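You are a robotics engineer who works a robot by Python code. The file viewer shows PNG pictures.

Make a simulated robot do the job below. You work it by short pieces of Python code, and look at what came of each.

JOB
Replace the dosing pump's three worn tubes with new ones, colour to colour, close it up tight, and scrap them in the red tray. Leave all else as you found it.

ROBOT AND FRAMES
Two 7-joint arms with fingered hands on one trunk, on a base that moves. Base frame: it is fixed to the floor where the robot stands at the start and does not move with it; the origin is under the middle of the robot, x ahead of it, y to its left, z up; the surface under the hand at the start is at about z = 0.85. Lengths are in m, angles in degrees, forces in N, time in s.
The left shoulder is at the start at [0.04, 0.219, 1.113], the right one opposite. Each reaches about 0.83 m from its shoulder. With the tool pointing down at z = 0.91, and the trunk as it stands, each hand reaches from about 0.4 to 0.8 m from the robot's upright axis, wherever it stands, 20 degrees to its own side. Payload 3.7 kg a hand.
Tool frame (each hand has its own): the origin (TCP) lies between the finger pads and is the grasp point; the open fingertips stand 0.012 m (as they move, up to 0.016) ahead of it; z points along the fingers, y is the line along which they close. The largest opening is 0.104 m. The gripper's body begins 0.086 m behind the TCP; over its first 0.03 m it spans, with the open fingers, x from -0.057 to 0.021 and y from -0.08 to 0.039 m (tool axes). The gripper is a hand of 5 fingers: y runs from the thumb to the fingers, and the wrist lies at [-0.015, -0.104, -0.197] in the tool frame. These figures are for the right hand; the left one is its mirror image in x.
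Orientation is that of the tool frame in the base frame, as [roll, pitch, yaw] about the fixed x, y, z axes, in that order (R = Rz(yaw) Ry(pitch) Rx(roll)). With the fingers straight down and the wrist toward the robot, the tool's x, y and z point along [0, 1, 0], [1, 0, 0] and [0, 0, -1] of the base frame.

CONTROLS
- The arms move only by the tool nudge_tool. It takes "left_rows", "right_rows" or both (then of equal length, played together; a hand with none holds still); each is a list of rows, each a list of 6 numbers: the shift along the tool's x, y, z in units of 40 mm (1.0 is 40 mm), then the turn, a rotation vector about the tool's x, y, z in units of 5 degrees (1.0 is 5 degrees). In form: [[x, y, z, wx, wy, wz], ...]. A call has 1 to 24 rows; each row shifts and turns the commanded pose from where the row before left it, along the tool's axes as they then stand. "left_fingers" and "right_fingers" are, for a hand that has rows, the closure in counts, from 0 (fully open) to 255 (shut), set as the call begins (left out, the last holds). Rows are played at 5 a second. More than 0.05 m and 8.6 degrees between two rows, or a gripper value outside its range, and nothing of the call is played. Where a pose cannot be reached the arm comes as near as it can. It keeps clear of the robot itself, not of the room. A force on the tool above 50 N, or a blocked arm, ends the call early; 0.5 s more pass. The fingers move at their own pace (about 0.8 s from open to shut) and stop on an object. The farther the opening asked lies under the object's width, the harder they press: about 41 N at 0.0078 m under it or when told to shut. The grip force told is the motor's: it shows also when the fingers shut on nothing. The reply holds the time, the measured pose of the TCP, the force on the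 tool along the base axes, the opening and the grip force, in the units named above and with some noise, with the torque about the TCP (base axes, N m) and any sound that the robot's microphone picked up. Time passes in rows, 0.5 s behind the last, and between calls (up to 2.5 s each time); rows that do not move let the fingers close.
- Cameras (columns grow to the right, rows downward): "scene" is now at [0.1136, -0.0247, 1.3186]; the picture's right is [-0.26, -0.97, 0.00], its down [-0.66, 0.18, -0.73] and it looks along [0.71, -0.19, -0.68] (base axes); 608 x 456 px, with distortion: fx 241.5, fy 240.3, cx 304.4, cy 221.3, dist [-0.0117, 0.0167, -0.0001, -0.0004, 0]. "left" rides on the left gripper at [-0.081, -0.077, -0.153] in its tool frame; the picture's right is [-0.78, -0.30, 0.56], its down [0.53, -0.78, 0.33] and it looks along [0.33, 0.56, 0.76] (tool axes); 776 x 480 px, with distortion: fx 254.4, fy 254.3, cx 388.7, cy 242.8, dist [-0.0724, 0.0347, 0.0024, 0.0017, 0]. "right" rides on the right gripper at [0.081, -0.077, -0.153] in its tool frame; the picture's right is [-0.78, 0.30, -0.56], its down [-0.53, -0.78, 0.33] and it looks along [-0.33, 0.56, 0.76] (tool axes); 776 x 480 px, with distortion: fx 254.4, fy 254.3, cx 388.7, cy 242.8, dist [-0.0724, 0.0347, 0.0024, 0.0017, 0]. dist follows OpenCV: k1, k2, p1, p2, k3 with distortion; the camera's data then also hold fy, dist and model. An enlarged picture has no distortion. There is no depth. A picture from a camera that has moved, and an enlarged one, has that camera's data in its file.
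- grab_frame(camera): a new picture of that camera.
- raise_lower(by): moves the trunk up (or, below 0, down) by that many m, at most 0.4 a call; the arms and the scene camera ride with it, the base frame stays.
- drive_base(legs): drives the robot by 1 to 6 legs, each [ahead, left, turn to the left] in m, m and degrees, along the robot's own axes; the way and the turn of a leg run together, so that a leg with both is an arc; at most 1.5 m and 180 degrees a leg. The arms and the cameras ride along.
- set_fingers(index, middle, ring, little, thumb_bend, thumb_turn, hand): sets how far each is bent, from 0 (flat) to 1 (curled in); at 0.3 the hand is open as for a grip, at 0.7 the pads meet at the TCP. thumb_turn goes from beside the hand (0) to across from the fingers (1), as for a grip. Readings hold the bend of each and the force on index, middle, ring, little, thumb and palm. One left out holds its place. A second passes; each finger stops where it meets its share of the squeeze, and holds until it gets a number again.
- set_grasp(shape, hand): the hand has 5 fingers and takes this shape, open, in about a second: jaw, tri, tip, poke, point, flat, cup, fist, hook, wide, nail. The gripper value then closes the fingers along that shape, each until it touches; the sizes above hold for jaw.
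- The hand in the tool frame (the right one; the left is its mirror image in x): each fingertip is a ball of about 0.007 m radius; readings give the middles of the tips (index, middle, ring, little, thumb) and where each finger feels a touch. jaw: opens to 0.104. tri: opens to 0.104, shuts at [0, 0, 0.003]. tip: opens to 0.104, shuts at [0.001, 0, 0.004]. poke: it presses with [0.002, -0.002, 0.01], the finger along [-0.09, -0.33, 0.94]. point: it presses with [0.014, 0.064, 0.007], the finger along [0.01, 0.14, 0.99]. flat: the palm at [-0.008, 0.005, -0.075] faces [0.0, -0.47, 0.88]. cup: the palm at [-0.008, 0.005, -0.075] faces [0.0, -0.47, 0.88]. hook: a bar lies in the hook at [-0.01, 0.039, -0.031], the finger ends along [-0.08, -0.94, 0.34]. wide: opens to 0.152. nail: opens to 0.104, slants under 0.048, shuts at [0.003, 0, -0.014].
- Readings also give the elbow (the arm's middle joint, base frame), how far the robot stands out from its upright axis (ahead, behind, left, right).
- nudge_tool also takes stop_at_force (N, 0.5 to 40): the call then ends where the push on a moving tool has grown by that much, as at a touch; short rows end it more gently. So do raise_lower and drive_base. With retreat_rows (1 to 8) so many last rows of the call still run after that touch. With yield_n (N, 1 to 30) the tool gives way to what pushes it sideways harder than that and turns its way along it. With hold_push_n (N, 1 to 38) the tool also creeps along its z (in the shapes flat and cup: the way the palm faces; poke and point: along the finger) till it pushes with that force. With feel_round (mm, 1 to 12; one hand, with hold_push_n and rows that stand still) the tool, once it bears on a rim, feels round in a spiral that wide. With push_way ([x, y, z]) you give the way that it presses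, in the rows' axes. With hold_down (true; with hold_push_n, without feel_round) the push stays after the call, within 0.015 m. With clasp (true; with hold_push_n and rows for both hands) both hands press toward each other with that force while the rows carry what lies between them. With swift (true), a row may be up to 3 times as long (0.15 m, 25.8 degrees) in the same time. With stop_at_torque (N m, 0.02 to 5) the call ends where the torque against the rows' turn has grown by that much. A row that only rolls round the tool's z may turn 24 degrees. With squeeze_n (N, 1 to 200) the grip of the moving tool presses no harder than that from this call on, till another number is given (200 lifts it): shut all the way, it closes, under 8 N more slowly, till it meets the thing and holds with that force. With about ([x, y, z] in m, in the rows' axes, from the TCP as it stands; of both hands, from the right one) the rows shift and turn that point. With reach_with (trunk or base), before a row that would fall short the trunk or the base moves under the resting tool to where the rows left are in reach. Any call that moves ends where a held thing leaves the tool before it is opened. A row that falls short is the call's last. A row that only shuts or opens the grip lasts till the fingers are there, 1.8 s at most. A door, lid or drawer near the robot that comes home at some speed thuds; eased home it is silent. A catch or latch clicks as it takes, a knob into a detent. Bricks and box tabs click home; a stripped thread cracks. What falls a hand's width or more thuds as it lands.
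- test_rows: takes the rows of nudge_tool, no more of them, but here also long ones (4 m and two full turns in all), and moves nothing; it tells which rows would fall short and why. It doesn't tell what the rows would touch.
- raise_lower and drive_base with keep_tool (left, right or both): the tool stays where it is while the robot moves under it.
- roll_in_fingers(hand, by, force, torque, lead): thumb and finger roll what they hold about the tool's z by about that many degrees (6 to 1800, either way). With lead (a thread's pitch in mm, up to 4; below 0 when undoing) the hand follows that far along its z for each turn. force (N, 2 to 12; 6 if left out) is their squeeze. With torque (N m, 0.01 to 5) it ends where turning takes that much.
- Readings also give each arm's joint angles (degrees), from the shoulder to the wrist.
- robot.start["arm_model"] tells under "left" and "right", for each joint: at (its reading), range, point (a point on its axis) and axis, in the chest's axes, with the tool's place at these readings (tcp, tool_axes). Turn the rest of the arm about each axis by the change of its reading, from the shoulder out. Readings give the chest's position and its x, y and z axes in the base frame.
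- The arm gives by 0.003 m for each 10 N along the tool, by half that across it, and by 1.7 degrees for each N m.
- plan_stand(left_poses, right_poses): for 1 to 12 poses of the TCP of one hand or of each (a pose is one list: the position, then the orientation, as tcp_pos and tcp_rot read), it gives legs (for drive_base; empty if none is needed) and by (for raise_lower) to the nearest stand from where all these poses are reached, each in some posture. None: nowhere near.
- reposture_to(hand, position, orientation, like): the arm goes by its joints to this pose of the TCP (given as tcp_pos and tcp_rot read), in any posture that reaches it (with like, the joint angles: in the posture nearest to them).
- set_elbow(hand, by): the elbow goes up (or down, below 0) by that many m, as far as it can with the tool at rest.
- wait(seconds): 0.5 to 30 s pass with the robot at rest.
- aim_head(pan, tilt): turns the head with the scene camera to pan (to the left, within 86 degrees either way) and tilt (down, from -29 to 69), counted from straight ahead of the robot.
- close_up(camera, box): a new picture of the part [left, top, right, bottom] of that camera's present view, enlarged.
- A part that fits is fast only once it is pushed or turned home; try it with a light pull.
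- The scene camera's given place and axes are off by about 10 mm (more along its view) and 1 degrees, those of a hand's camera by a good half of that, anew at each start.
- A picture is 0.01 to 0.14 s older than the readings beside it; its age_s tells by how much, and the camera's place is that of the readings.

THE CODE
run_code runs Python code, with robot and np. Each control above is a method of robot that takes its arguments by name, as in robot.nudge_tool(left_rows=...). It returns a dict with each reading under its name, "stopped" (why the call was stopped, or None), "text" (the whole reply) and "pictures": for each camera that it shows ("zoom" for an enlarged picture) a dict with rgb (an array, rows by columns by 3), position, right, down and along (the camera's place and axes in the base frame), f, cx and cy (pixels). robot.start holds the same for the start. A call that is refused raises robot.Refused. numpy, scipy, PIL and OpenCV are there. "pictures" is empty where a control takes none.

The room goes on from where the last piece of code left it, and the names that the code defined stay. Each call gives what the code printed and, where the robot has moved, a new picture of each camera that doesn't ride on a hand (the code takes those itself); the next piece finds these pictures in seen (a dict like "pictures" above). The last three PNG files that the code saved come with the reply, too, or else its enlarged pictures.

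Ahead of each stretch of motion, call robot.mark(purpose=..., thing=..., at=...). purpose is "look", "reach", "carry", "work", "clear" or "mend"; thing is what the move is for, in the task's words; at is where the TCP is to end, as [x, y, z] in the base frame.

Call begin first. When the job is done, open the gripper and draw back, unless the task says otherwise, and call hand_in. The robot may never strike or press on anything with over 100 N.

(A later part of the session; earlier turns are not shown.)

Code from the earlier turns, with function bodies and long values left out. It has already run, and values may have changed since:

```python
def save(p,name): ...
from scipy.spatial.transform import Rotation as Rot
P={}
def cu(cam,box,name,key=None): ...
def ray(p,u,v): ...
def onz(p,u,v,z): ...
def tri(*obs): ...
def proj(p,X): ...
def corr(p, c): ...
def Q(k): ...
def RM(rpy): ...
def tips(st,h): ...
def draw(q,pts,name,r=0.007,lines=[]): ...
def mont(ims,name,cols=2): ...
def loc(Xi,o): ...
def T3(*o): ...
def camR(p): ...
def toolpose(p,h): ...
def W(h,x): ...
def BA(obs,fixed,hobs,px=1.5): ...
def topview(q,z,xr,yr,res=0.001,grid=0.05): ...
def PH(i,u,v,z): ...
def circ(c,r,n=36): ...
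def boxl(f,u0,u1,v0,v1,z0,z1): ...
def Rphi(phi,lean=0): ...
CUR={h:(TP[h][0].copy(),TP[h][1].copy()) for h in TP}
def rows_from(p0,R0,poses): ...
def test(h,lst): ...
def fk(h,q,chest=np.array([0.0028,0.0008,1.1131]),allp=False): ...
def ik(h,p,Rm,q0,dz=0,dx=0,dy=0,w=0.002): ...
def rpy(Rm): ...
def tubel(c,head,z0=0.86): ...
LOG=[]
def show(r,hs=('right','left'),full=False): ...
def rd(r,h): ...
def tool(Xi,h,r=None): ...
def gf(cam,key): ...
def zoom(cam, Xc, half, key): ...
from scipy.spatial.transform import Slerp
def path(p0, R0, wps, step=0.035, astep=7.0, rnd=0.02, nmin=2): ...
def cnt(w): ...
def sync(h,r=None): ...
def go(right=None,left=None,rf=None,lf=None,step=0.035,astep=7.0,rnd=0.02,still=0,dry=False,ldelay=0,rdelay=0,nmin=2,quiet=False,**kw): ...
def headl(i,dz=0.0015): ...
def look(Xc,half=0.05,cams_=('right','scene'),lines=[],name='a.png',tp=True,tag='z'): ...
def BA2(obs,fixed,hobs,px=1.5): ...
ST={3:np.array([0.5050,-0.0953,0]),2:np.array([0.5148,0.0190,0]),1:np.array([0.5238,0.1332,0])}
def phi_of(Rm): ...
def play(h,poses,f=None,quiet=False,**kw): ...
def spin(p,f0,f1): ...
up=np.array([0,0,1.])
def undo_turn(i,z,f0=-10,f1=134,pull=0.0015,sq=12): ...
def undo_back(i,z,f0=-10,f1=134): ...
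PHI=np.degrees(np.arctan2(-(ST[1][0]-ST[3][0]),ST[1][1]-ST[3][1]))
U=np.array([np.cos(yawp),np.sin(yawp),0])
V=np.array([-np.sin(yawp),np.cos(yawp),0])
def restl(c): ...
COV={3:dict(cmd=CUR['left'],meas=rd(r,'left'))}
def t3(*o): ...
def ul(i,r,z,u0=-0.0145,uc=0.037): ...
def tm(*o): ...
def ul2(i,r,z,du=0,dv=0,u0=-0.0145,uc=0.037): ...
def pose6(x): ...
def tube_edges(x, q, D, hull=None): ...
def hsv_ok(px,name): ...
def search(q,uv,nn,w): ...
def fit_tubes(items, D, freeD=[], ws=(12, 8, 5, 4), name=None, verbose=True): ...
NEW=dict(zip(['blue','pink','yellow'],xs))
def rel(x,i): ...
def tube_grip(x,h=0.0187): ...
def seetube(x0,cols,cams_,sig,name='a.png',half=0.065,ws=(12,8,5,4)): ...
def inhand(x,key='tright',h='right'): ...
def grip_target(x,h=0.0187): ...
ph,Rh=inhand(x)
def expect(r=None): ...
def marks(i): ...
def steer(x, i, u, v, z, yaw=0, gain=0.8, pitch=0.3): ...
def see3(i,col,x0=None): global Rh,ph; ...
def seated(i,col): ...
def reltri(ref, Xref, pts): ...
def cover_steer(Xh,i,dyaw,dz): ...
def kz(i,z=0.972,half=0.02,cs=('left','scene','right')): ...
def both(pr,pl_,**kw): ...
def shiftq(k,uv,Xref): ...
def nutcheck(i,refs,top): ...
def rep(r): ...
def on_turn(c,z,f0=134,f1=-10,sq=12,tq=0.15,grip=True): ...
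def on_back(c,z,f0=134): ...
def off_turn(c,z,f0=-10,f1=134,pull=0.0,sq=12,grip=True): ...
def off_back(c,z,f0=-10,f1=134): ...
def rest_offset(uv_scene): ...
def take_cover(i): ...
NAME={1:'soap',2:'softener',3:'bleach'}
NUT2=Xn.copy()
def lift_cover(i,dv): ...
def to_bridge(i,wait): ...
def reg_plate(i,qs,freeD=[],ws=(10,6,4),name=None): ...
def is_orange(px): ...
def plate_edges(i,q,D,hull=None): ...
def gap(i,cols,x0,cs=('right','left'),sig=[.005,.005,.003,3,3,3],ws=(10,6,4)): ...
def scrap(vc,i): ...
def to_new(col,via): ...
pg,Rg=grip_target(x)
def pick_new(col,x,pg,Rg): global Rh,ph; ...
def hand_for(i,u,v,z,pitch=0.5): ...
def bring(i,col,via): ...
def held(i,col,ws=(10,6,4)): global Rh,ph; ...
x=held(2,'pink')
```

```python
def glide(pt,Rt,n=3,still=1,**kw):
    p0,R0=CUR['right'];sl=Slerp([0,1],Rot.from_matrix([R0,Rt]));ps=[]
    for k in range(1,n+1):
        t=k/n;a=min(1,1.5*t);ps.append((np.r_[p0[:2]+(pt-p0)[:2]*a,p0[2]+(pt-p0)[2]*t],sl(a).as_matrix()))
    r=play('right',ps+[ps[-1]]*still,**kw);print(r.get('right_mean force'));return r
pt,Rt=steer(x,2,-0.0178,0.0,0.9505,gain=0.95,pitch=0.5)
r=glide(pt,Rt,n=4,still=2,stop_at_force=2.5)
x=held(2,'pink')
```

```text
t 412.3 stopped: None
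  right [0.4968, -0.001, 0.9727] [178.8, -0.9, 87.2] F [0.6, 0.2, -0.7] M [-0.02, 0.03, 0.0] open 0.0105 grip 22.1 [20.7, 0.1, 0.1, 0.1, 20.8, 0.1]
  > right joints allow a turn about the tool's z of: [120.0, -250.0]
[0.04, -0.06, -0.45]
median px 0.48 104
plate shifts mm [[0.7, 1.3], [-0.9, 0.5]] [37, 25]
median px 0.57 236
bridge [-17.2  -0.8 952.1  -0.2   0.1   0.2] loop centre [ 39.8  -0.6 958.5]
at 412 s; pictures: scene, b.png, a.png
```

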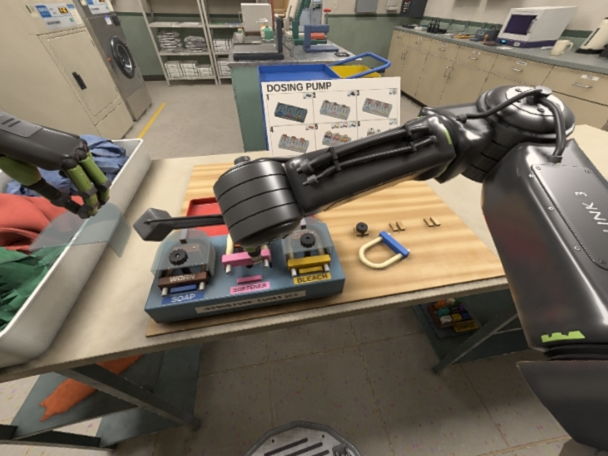

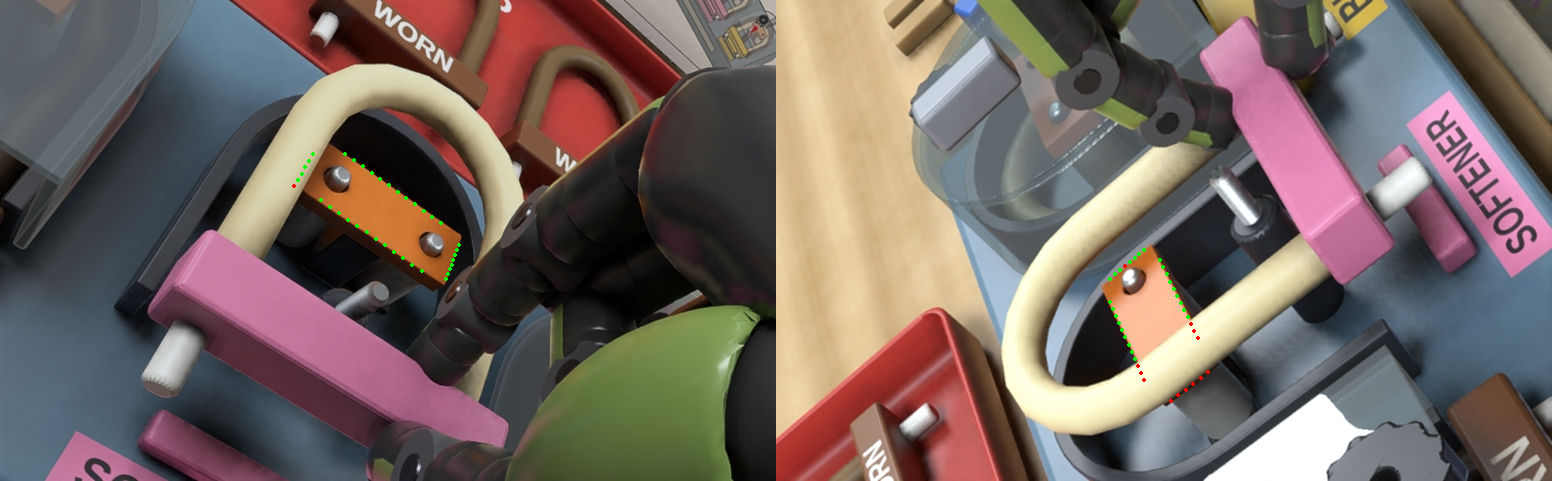

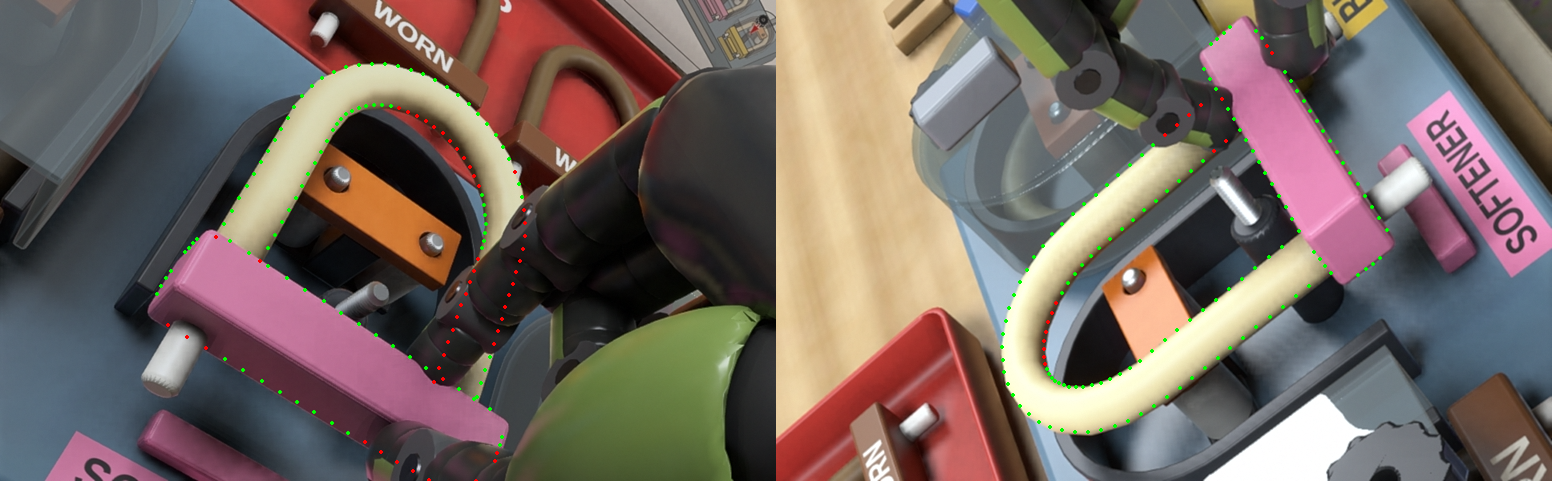

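```python
pt,Rt=steer(x,2,-0.0178,-0.0001,0.9415,gain=0.0)
r=glide(pt,Rt,n=5,still=2,stop_at_force=2.5)
x=held(2,'pink')
```

```text
t 413.8 stopped: None
  right [0.495, -0.0006, 0.9623] [178.7, -0.9, 87.3] F [0.1, 0.1, 0.6] M [0.02, 0.0, -0.01] open 0.0105 grip 22.2 [20.9, 0.0, 0.0, 0.0, 20.8, 0.1]
  > right joints allow a turn about the tool's z of: [120.0, -250.0]
[-0.04, 0.42, 0.0]
median px 0.47 108
plate shifts mm [[0.3, 1.8], [-0.9, 1.8]] [37, 32]
median px 0.81 243
bridge [-17.5   0.6 940.5   4.   -1.6   0. ] loop centre [ 39.3   0.2 948.6]
at 414 s; pictures: scene, b.png, a.png
```

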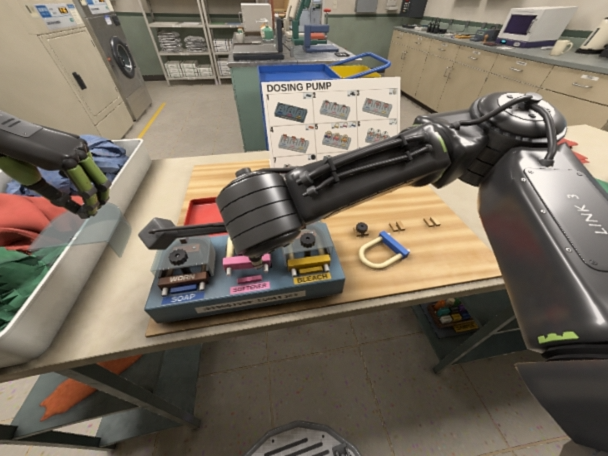

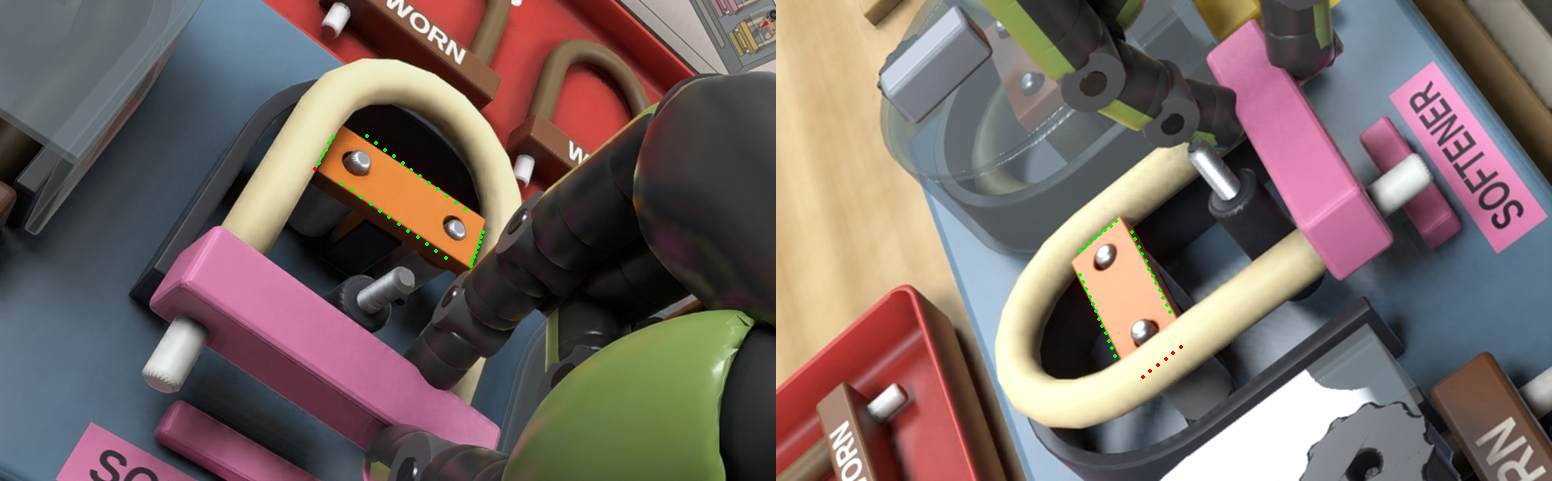

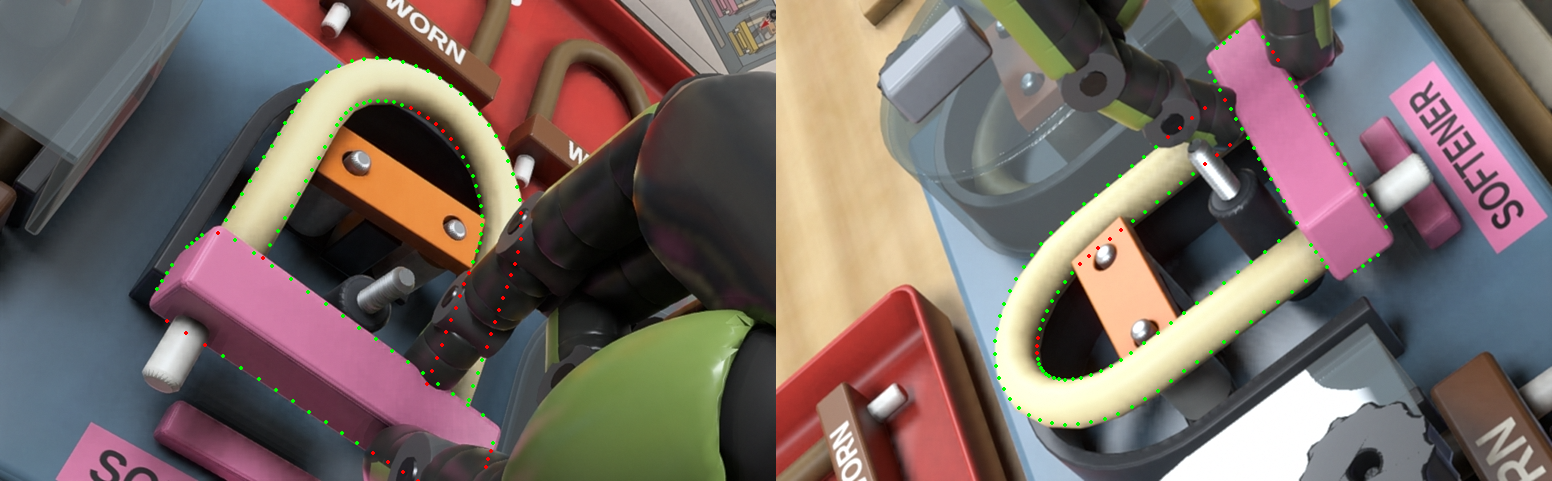

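```python
p0,R0=CUR['right']
r=glide(p0+V*0.0013+U*0.0003,R0,n=2,still=2,stop_at_force=2.5)
x=held(2,'pink')
```

```text
t 415.0 stopped: None
  right [0.4964, -0.0002, 0.9616] [178.7, -0.9, 87.2] F [0.3, 0.4, -1.4] M [0.02, 0.03, -0.01] open 0.0105 grip 21.7 [20.7, 0.0, 0.0, 0.0, 20.7, 0.0]
  > right joints allow a turn about the tool's z of: [120.0, -250.0]
[0.2, 0.17, -0.46]
median px 0.56 107
plate shifts mm [[1.7, 1.6], [-0.8, 0.5]] [32, 31]
median px 0.87 243
bridge [-17.3   0.2 940.5  -0.1   0.1   0.3] loop centre [ 39.7   0.4 946.9]
at 415 s; pictures: scene, b.png, a.png
```

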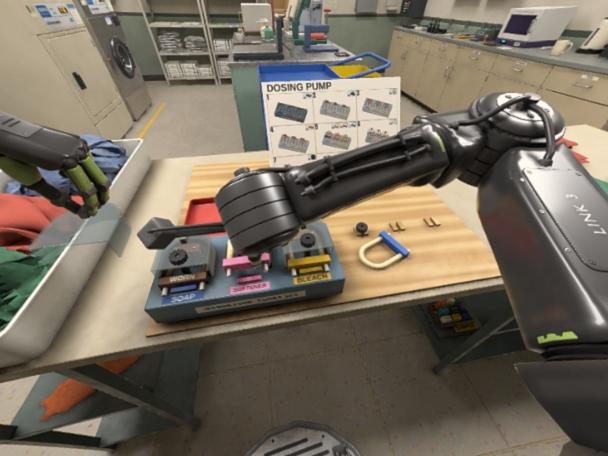

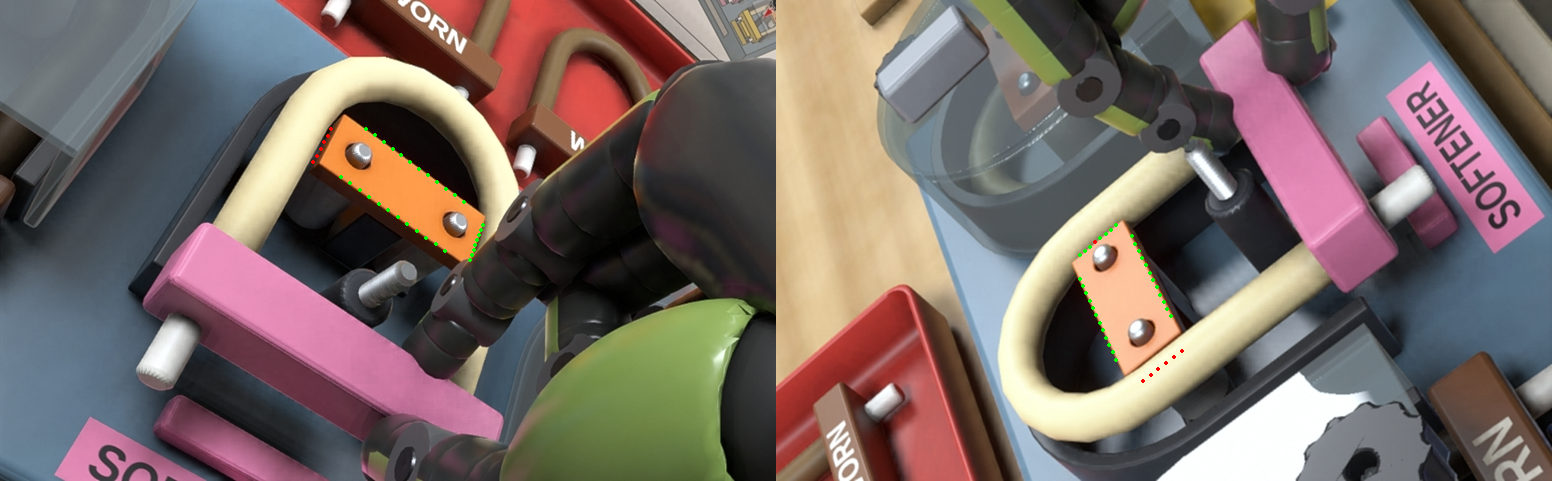

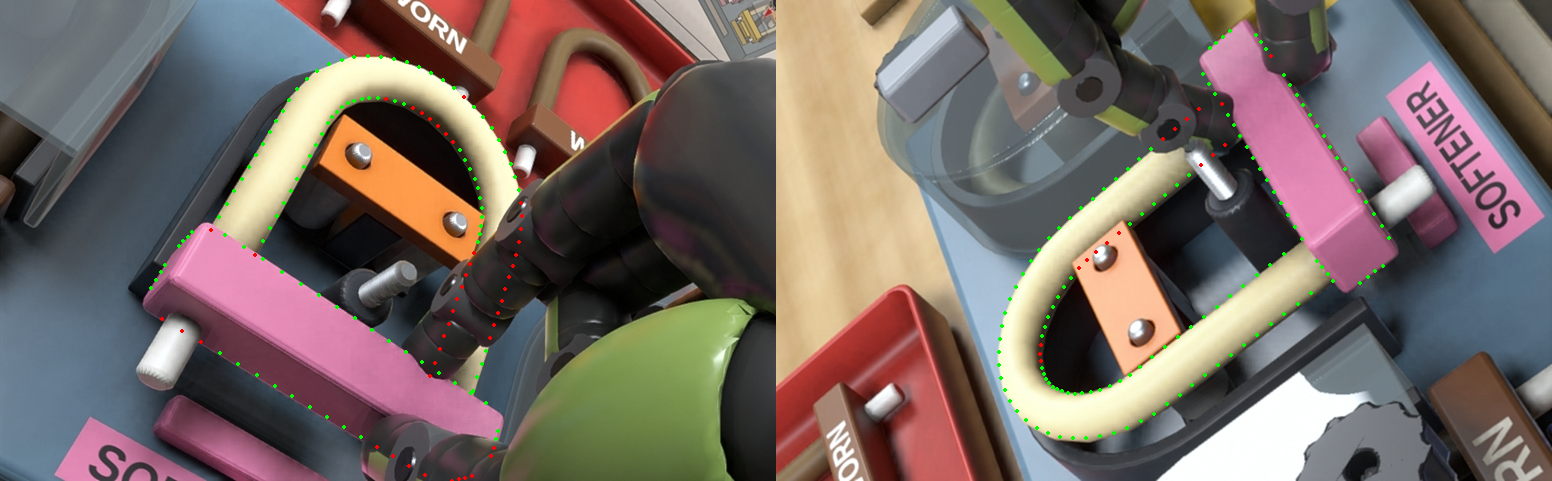

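```python
pt,Rt=steer(x,2,-0.0212,0.0004,0.938,gain=0.5,pitch=0.3)
r=glide(pt,Rt,n=3,still=2,stop_at_force=2.5)
x=held(2,'pink')
```

```text
t 416.2 stopped: None
  right [0.4917, 0.0005, 0.9605] [178.7, -0.9, 87.2] F [0.8, 0.2, -0.9] M [0.01, -0.01, 0.0] open 0.0096 grip 22.1 [20.6, 0.0, 0.0, 0.0, 20.1, 0.0]
  > right joints allow a turn about the tool's z of: [120.0, -250.0]
[0.85, -0.3, -0.22]
median px 0.52 107
plate shifts mm [[1.2, -0.2], [-2.0, -0.1]] [37, 30]
median px 0.55 240
bridge [-20.   -0.5 939.1  -0.6  -0.9   1.2] loop centre [ 36.8   0.7 946.4]
at 416 s; pictures: scene, b.png, a.png
```

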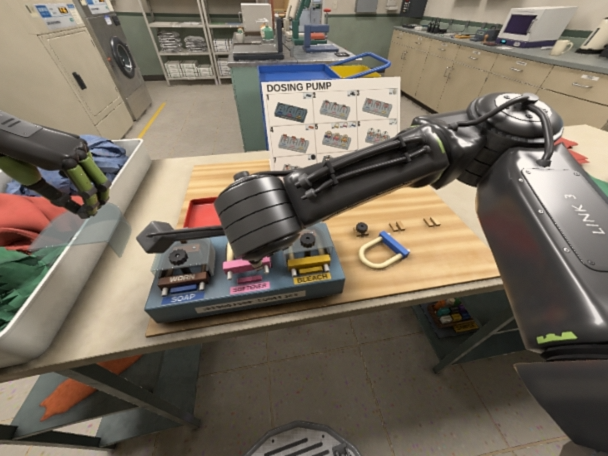

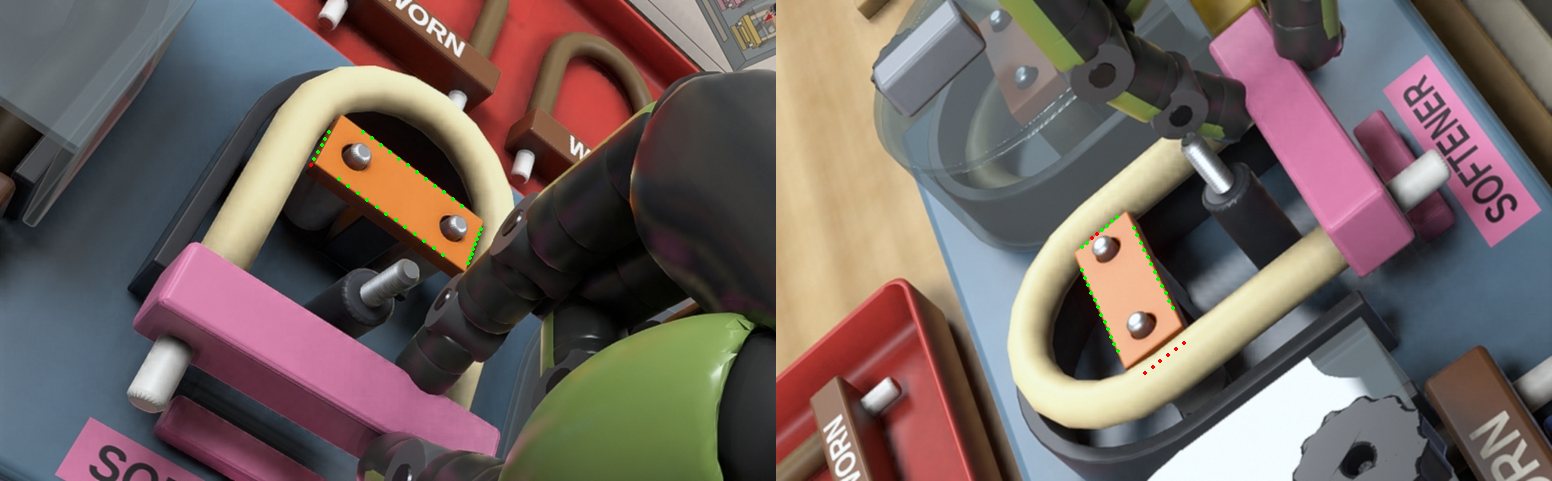

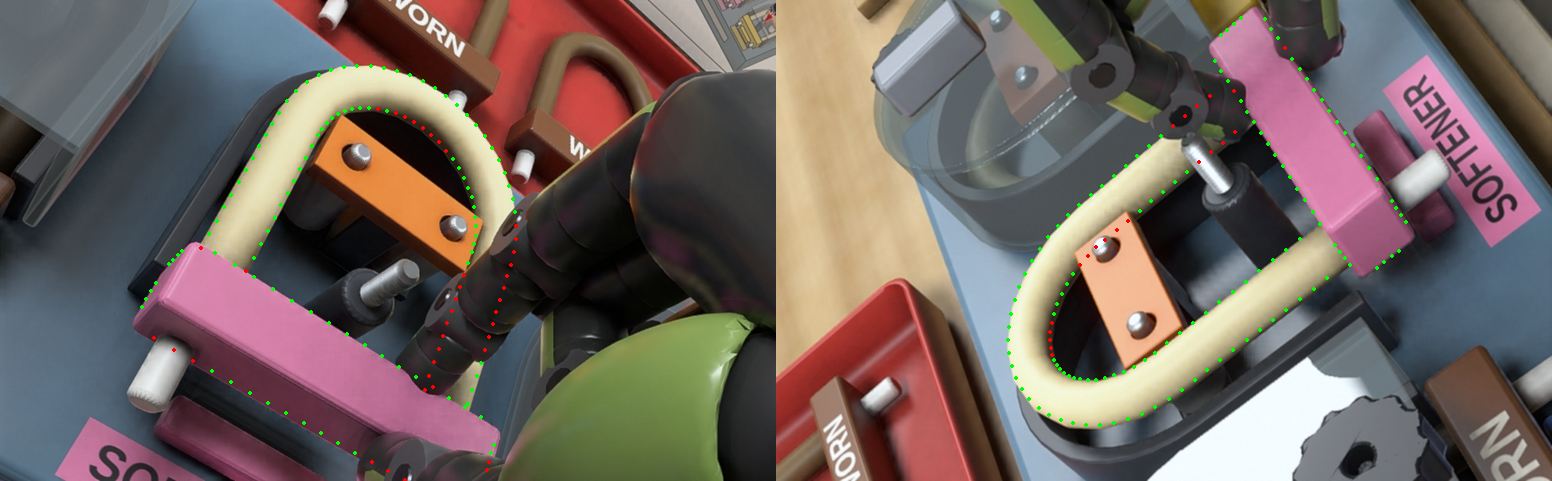

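```python
def sink(i,col,dyaw,du=0.0008):
    p0,R0=CUR['right'];R1=Rot.from_euler('z',dyaw,degrees=True).as_matrix()@R0
    d0=V*np.radians(-dyaw)*0.03
    zs=np.arange(0.002,0.0301,0.0025)
    r=play('right',[(p0+d0+U*du*np.clip((z-0.005)/0.004,0,1)-up*z,R1) for z in zs],stop_at_force=3.5)
    x0=expect();x=seetube(x0,('cream',col),('right','left'),[.003,.003,.003,2,2,2],half=0.06,ws=(8,5,4));print(rel(x0,i),rel(x,i));return x
x=sink(2,'pink',-0.8)
```

```text
t 418.9 stopped: stopped in row 11 (right hand): the force on the tool changed by as much as was asked; the commanded pose now lies on the row's line, as far along as the tool got
  right [0.4932, 0.001, 0.9374] [178.9, -0.7, 86.6] F [-0.4, -0.3, 0.4] M [-0.01, 0.0, 0.03] open 0.0097 grip 22.0 [20.7, 0.0, 0.0, 0.0, 21.2, 0.0]
  > right joints allow a turn about the tool's z of: [80.0, -250.0]
  > stopped in row 11 (right hand): the force on the tool changed by as much as was asked; the commanded pose now lies on the row's line, as far along as the tool got
median px 0.82 153
[-20.4  -0.2 918.7  -0.2   0.1   0.6] [-21.4   0.6 919.    0.1   0.    1. ]
at 419 s; pictures: scene, a.png
```

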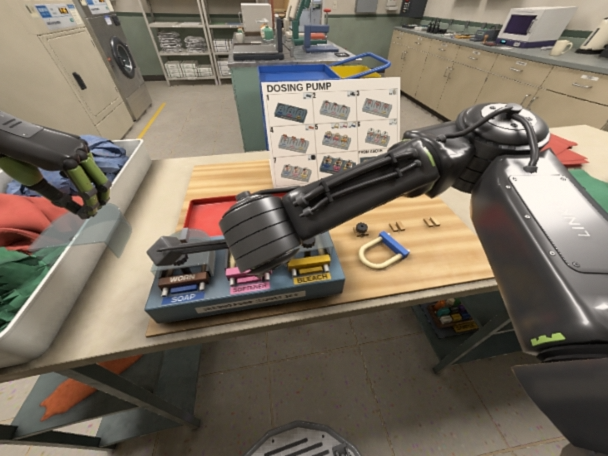

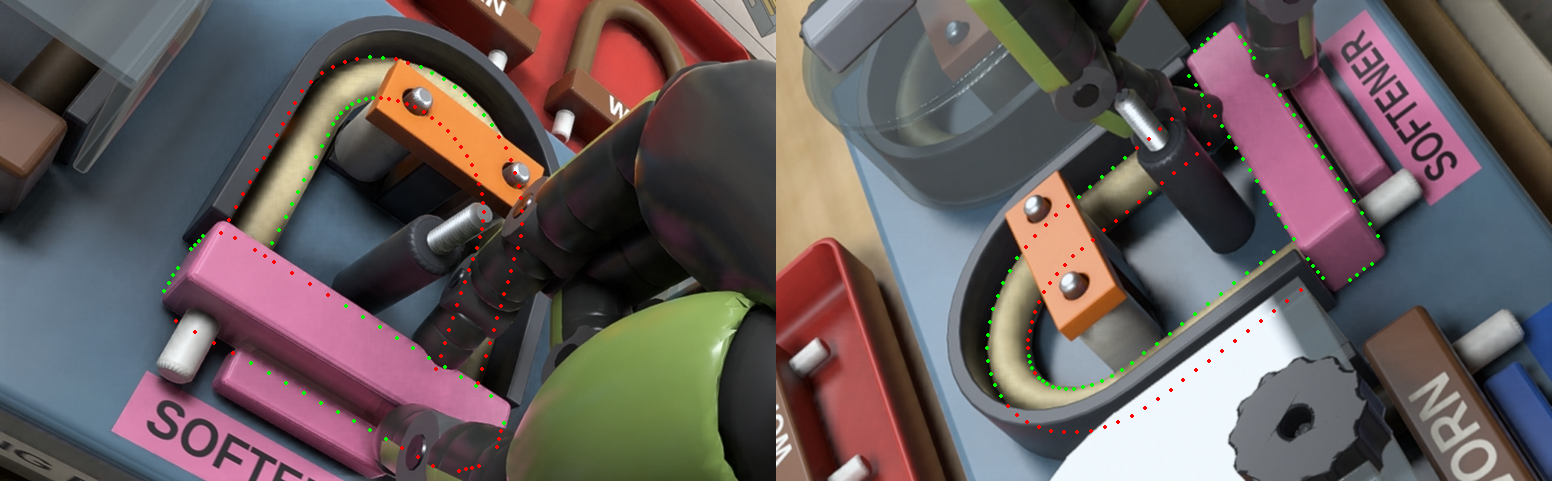

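```python
def leave_and_cover(i,col,nut):
    p0,R0=CUR['right']
    r=play('right',[(p0-up*0.0012,R0),(p0-up*0.002,R0)])
    robot.mark(purpose='clear',thing='new %s tube'%col,at=[float(a) for a in p0+up*0.07])
    r=play('right',[(p0,R0),(p0,R0),(p0+up*0.008,R0),(p0+up*0.025-V*0.002,R0),(p0+up*0.05-V*0.008,R0),(p0+up*0.066-V*0.022,R0)],cnt(0.025))
    x=seated(i,col)
    return x
x=leave_and_cover(2,'pink',NUT2)
```

```text
t 419.5 stopped: None
  right [0.4934, 0.0011, 0.9371] [178.8, -0.9, 86.7] F [-2.5, 0.2, 5.0] M [0.01, 0.07, -0.05] open 0.0101 grip 22.2 [20.3, 0.0, 0.0, 0.0, 22.6, 0.0]
  > right joints allow a turn about the tool's z of: [80.0, -250.0]
t 421.2 stopped: None
  right [0.489, -0.0231, 1.004] [178.8, -0.9, 86.7] F [0.1, 0.0, -0.2] M [-0.03, -0.01, 0.01] open 0.0265 grip 0.1 [0.0, 0.1, 0.1, 0.0, 0.1, 0.0]
  > right joints allow a turn about the tool's z of: [120.0, -250.0]
median px 1.06 229
seated [-21.4  -0.  919.1   0.1   0.4   0.5]
at 421 s; pictures: scene, a.png
```

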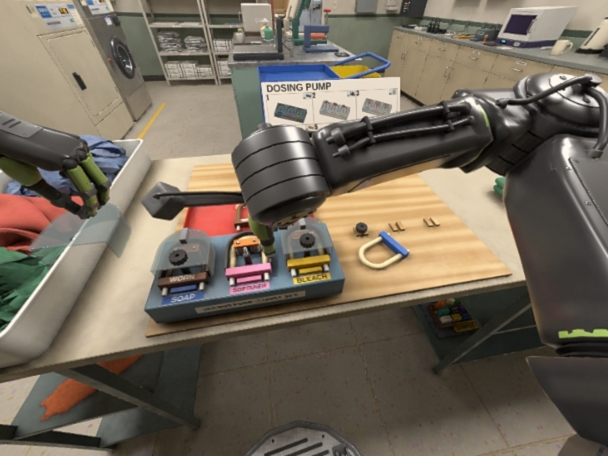

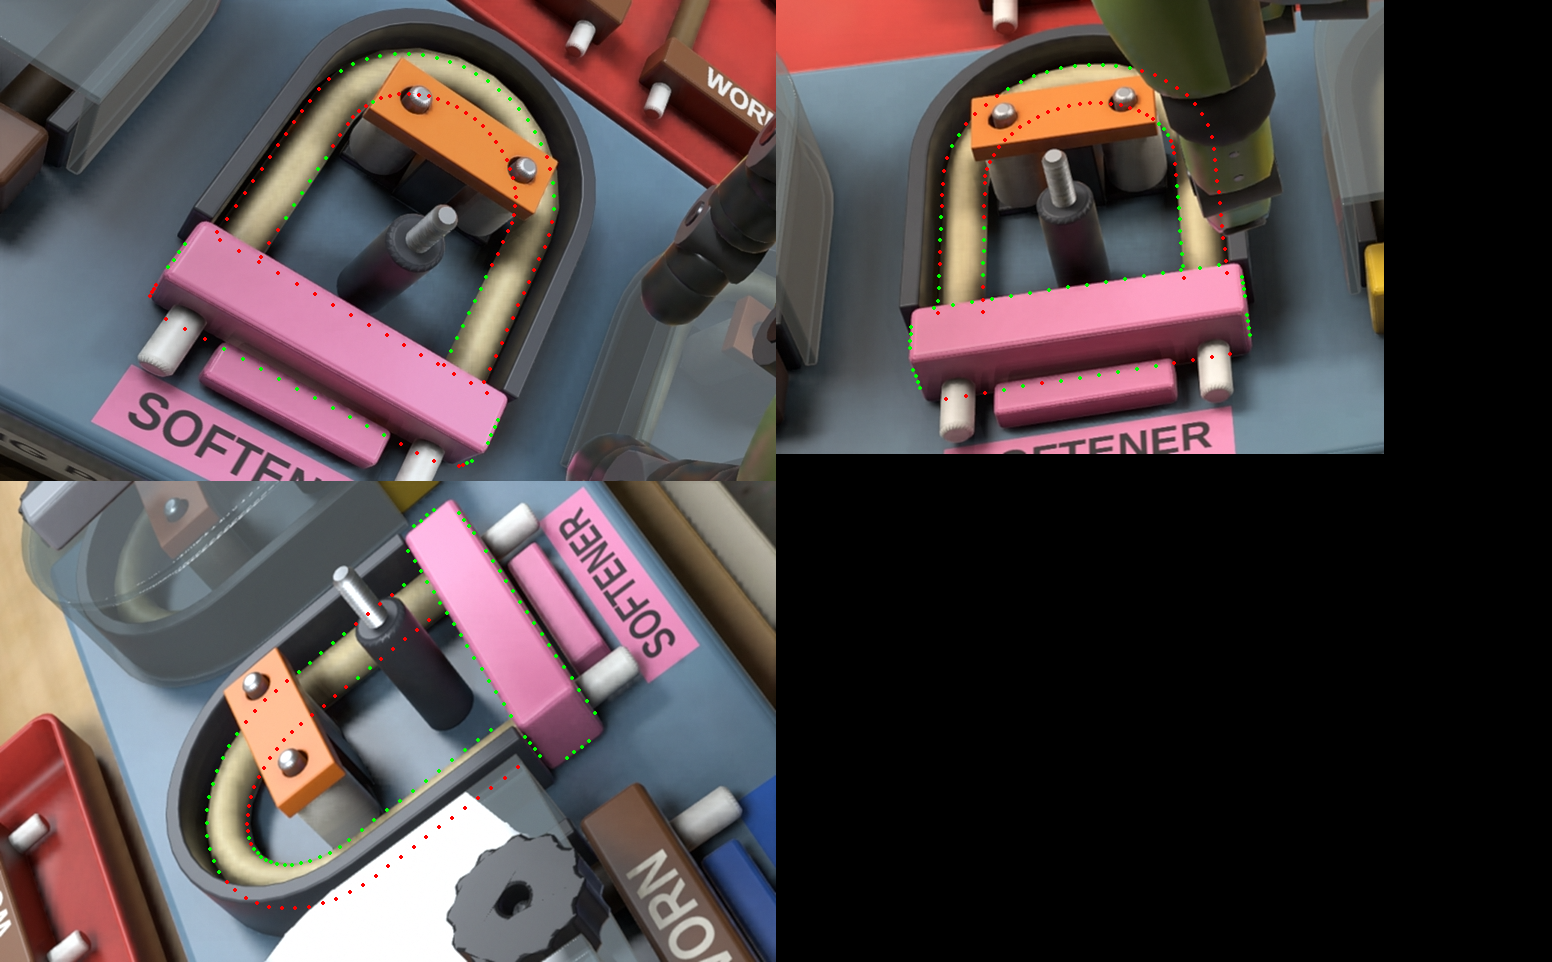

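```python
def cover_back(i,nut,ld=4):
    sync('right');pu,Ru=COV[i]['up']
    robot.mark(purpose='carry',thing='cover of the %s head'%NAME[i],at=[float(a) for a in COV[i]['cmd'][0]])
    wl=[(pu+up*0.055,Ru),(pu+up*0.002,Ru)]
    wr=[(np.array([0.55,-0.225,1.015]),Rphi(55)),(np.r_[nut[:2],0.925],Rphi(85))]
    go(right=wr,left=wl,dry=True,ldelay=ld,rnd=0.015)
    r=go(right=wr,left=wl,ldelay=ld,rf=cnt(0.042),rnd=0.015,still=1)
    kz(i,0.976,0.025,('left','scene'))
    zoom('scene',PH(i,0.02,0,0.965),0.06,'covs');save(P['covs'],'b.png')
cover_back(2,NUT2)
```

```text
15 rows: ['every row is in reach']
t 425.4 stopped: None
  right [0.5896, -0.2582, 0.9235] [179.6, 0.0, 174.4] F [-0.9, 0.2, 0.2] M [-0.01, 0.01, -0.04] open 0.0411 grip 0.0 [0.0, 0.0, 0.1, 0.0, 0.0, 0.0]
  left [0.5697, 0.0148, 0.9976] [-179.8, 0.0, -4.7] F [0.0, -0.5, -0.3] M [0.0, -0.04, -0.02] open 0.005 grip 15.0 [8.4, 6.6, 0.1, 0.1, 15.0, 0.1]
  > left joints allow a turn about the tool's z of: [70.0, -210.0]
  > right joints allow a turn about the tool's z of: [220.0, -110.0]
   err right [ 0.3  2.8 -1.5] [ 0.4 -0.  -0.6]
   err left [ 0.2  1.8 -1.4] [ 0.2 -0.   0. ]
at 425 s; pictures: scene, a.png, b.png
```

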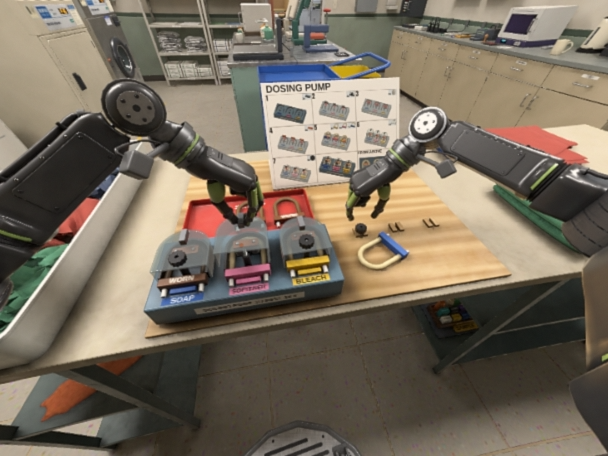

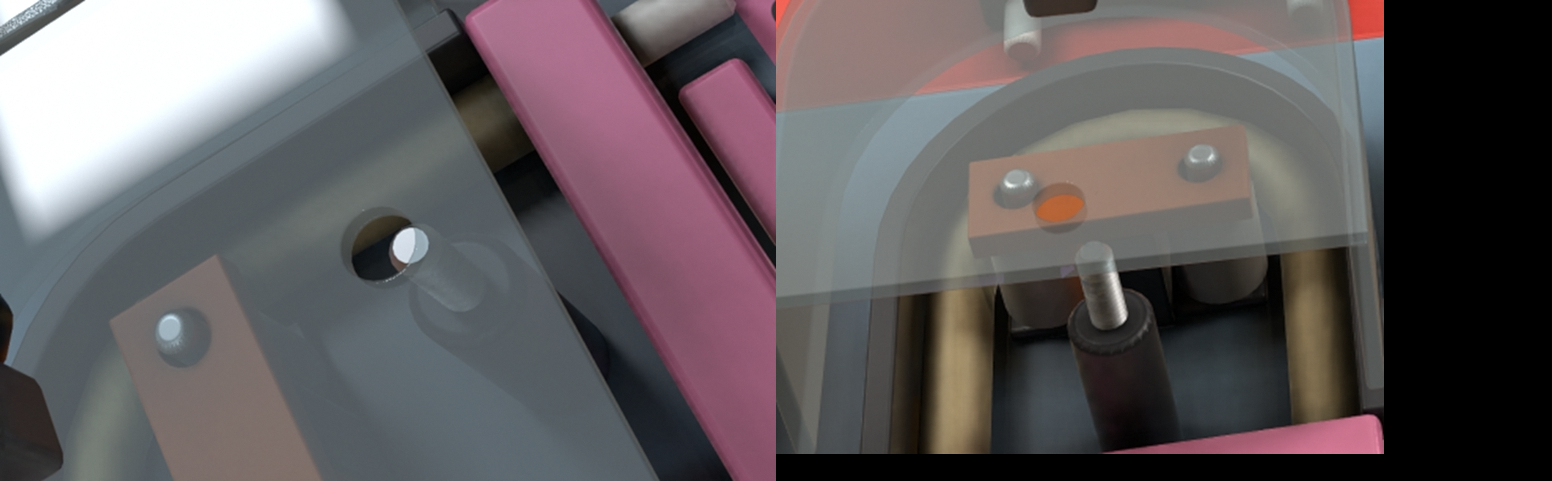

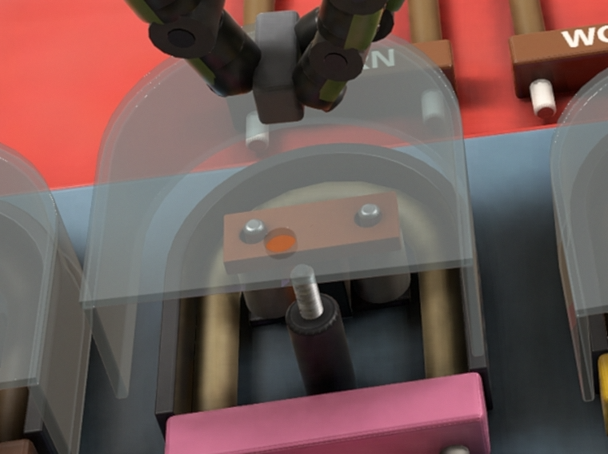

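```python
def cover_meas(i,studs,holes,corners):
    Xh,e=reltri(studs,PH(i,0,0,0.9705),holes)
    a=loc(onz(Q('covs'),*corners[0],Xh[2]+0.0015),ST[i]);b=loc(onz(Q('covs'),*corners[1],Xh[2]+0.0015),ST[i])
    yaw=np.degrees(np.arctan2(-(a[0]-b[0]),a[1]-b[1]))
    print('hole',(loc(Xh,ST[i])*1000).round(1),e,'corners',(a*1000).round(1),(b*1000).round(1),'yaw',round(yaw,2));return Xh,yaw
Xh,yw=cover_meas(2,{'kleft':(410,245),'kscene':(1094-776,251)},{'kleft':(383,248),'kscene':(1060-776,208)},[(80,301),(473,257)])
```

```text
hole [  0.7   3.6 980.9] [0.0, 0.0] corners [ -9.9  51.6 982.4] [-12.9 -43.3 982.4] yaw -1.8
at 425 s; pictures: none, as the robot has not moved
```

```python
print([ (loc(onz(Q('covs'),u,v,Xh[2]+0.0015-0.040),ST[2])*1000).round(1) for u,v in [(124,397),(480,367)]])
def cover_step(i,Xh,yw,z):
    pt,Rt=cover_steer(Xh,i,-yw,z-Xh[2]);p0=CUR['left'][0]
    r=play('left',[(np.r_[p0[:2]+(pt-p0)[:2]*min(1,2*t),p0[2]+(pt-p0)[2]*t],Rt) for t in (0.25,0.5,0.75,1.0,1.0)],stop_at_force=3)
    kz(i,0.973,0.02,('left','scene'));zoom('scene',PH(i,0.02,0,0.96),0.06,'covs');save(P['covs'],'b.png')
cover_step(2,Xh,yw*0.9,0.9755)
```

```text
[array([ -9.6,  50.5, 942.4]), array([-16.4, -40.9, 942.4])]
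t 426.5 stopped: None
  left [0.5689, 0.0122, 0.9933] [-179.7, 0.2, -3.3] F [-0.4, 0.6, -0.2] M [0.0, -0.01, 0.0] open 0.005 grip 15.2 [8.3, 6.6, 0.0, 0.0, 15.0, 0.0]
  > left joints allow a turn about the tool's z of: [70.0, -210.0]
at 427 s; pictures: scene, a.png, b.png
```

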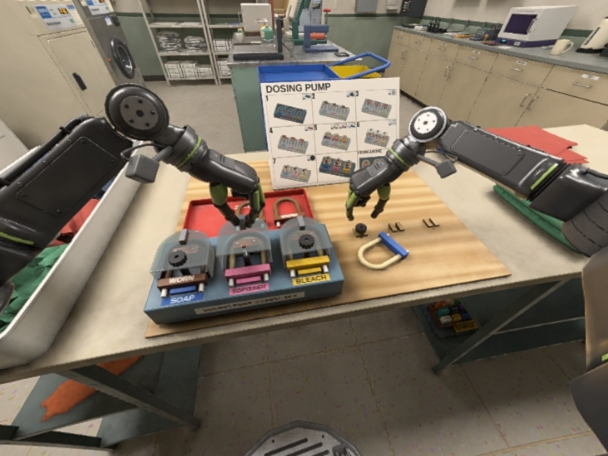

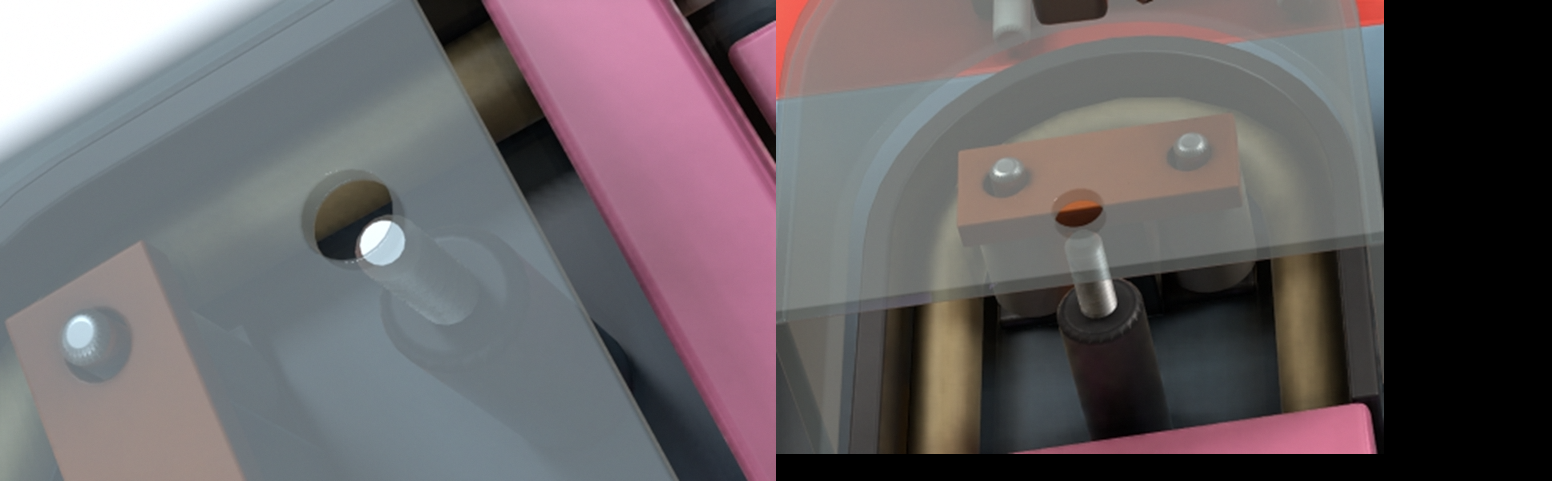

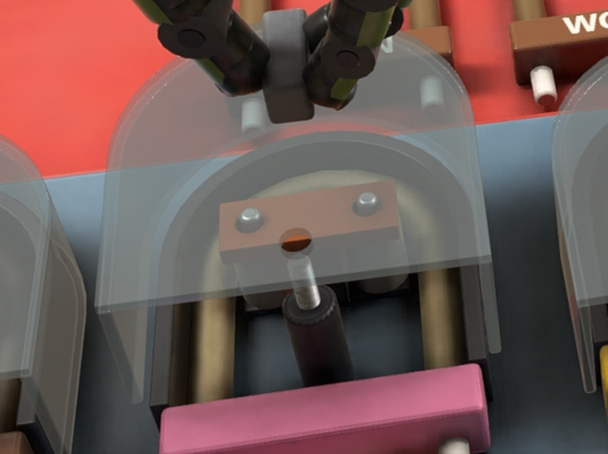

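```python
Xh,yw=cover_meas(2,{'kleft':(383,241),'kscene':(1084-776,240)},{'kleft':(354,221),'kscene':(1079-776,213)},[(95,307),(491,255)])
def cover_down(i,Xh):
    pt,Rt=cover_steer(Xh,i,0,0);p0=CUR['left'][0];pt=p0+(pt-p0)*0.8
    r=play('left',[(pt-up*z,Rt) for z in (0.0005,0.002,0.004,0.006,0.009,0.012,0.015,0.018,0.020,0.022,0.024,0.026)],stop_at_force=3.5);print(COV[i]['meas'][0])
    kz(i,0.955,0.05,('left','scene'))
if np.abs(loc(Xh,ST[2])[:2]).max()<0.0015: cover_down(2,Xh)
```

```text
hole [  0.3  -0.2 976.6] [0.1, 0.1] corners [-11.9  47.4 978.1] [-12.6 -47.5 978.1] yaw -0.4
t 429.4 stopped: stopped in row 12 (left hand): the force on the tool changed by as much as was asked; the commanded pose now lies on the row's line, as far along as the tool got
  left [0.5693, 0.0116, 0.9717] [-179.7, 0.2, -3.4] F [0.3, 1.2, 0.3] M [-0.01, 0.01, 0.0] open 0.0049 grip 15.1 [8.9, 6.5, 0.0, 0.0, 15.6, 0.0]
  > left joints allow a turn about the tool's z of: [80.0, -220.0]
  > stopped in row 12 (left hand): the force on the tool changed by as much as was asked; the commanded pose now lies on the row's line, as far along as the tool got
[0.5698 0.0135 0.9727]
at 429 s; pictures: scene, a.png
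```

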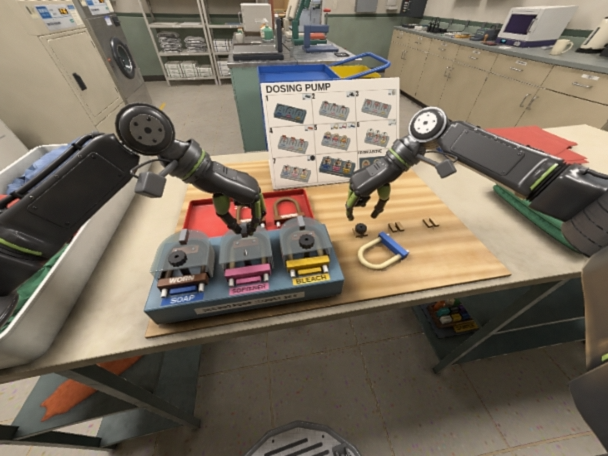

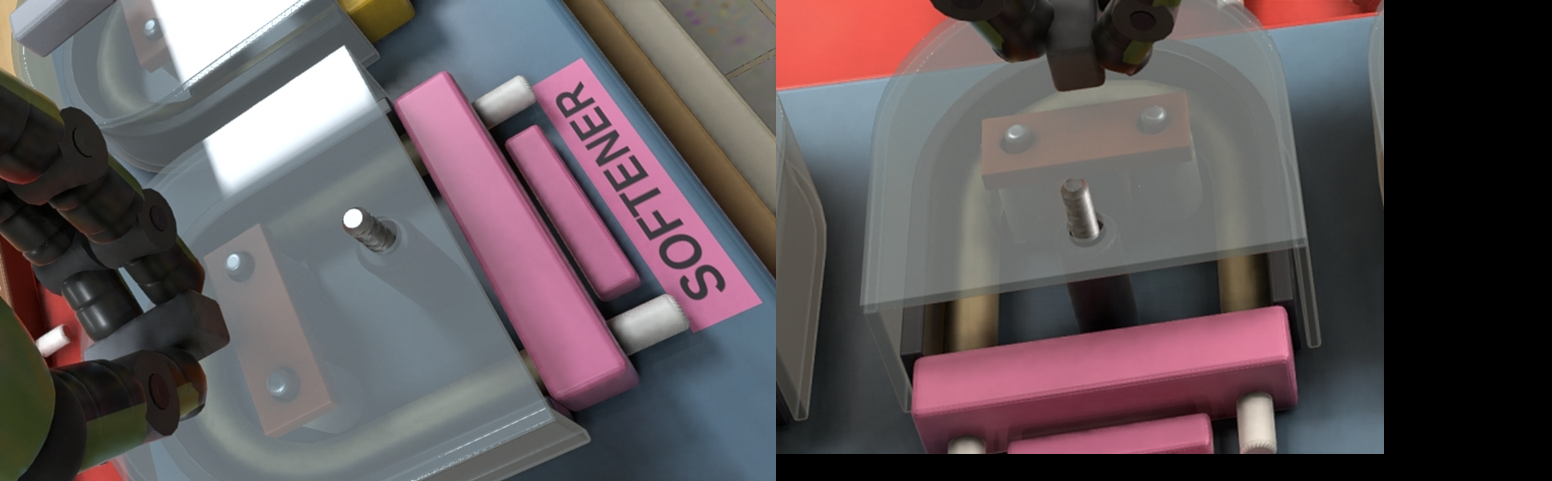

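```python
WAIT3=np.array([0.62,0.37,1.06])
def fetch_nut(i,nut,wait):
    sync('right');pl0=CUR['left'][0];RL=Rphi(PHI-90)
    robot.mark(purpose='reach',thing='thumb nut of the %s head'%NAME[i],at=[float(nut[0]),float(nut[1]),0.8825])
    wl=[(pl0+up*0.06,RL),(wait,RL)]
    go(left=wl,dry=True)
    wr=[(np.r_[nut[:2],0.905],Rphi(85)),(np.r_[nut[:2],0.8828],Rphi(85))]
    r=both(path(*CUR['right'],wr,step=0.008,rnd=0.005),[CUR['left']]*2+path(*CUR['left'],wl),left_fingers=cnt(0.034))
    look(nut,0.035,name='a.png');return r
r=fetch_nut(2,NUT2,WAIT3)
```

```text
14 rows: ['every row is in reach']
t 433.8 stopped: None
  right [0.5891, -0.2602, 0.884] [-179.9, -0.1, 175.0] F [-0.4, 0.6, 0.6] M [0.01, 0.0, 0.01] open 0.0411 grip 0.1 [0.0, 0.1, 0.1, 0.1, 0.0, 0.0]
  left [0.6185, 0.3698, 1.06] [179.7, -0.3, -4.3] F [-0.4, -0.5, -0.4] M [0.01, -0.03, 0.01] open 0.0343 grip 0.1 [0.1, 0.0, 0.1, 0.0, 0.0, 0.1]
  > left joints allow a turn about the tool's z of: [10.0, -230.0]
  > right joints allow a turn about the tool's z of: [220.0, -110.0]
at 434 s; pictures: scene, a.png
```

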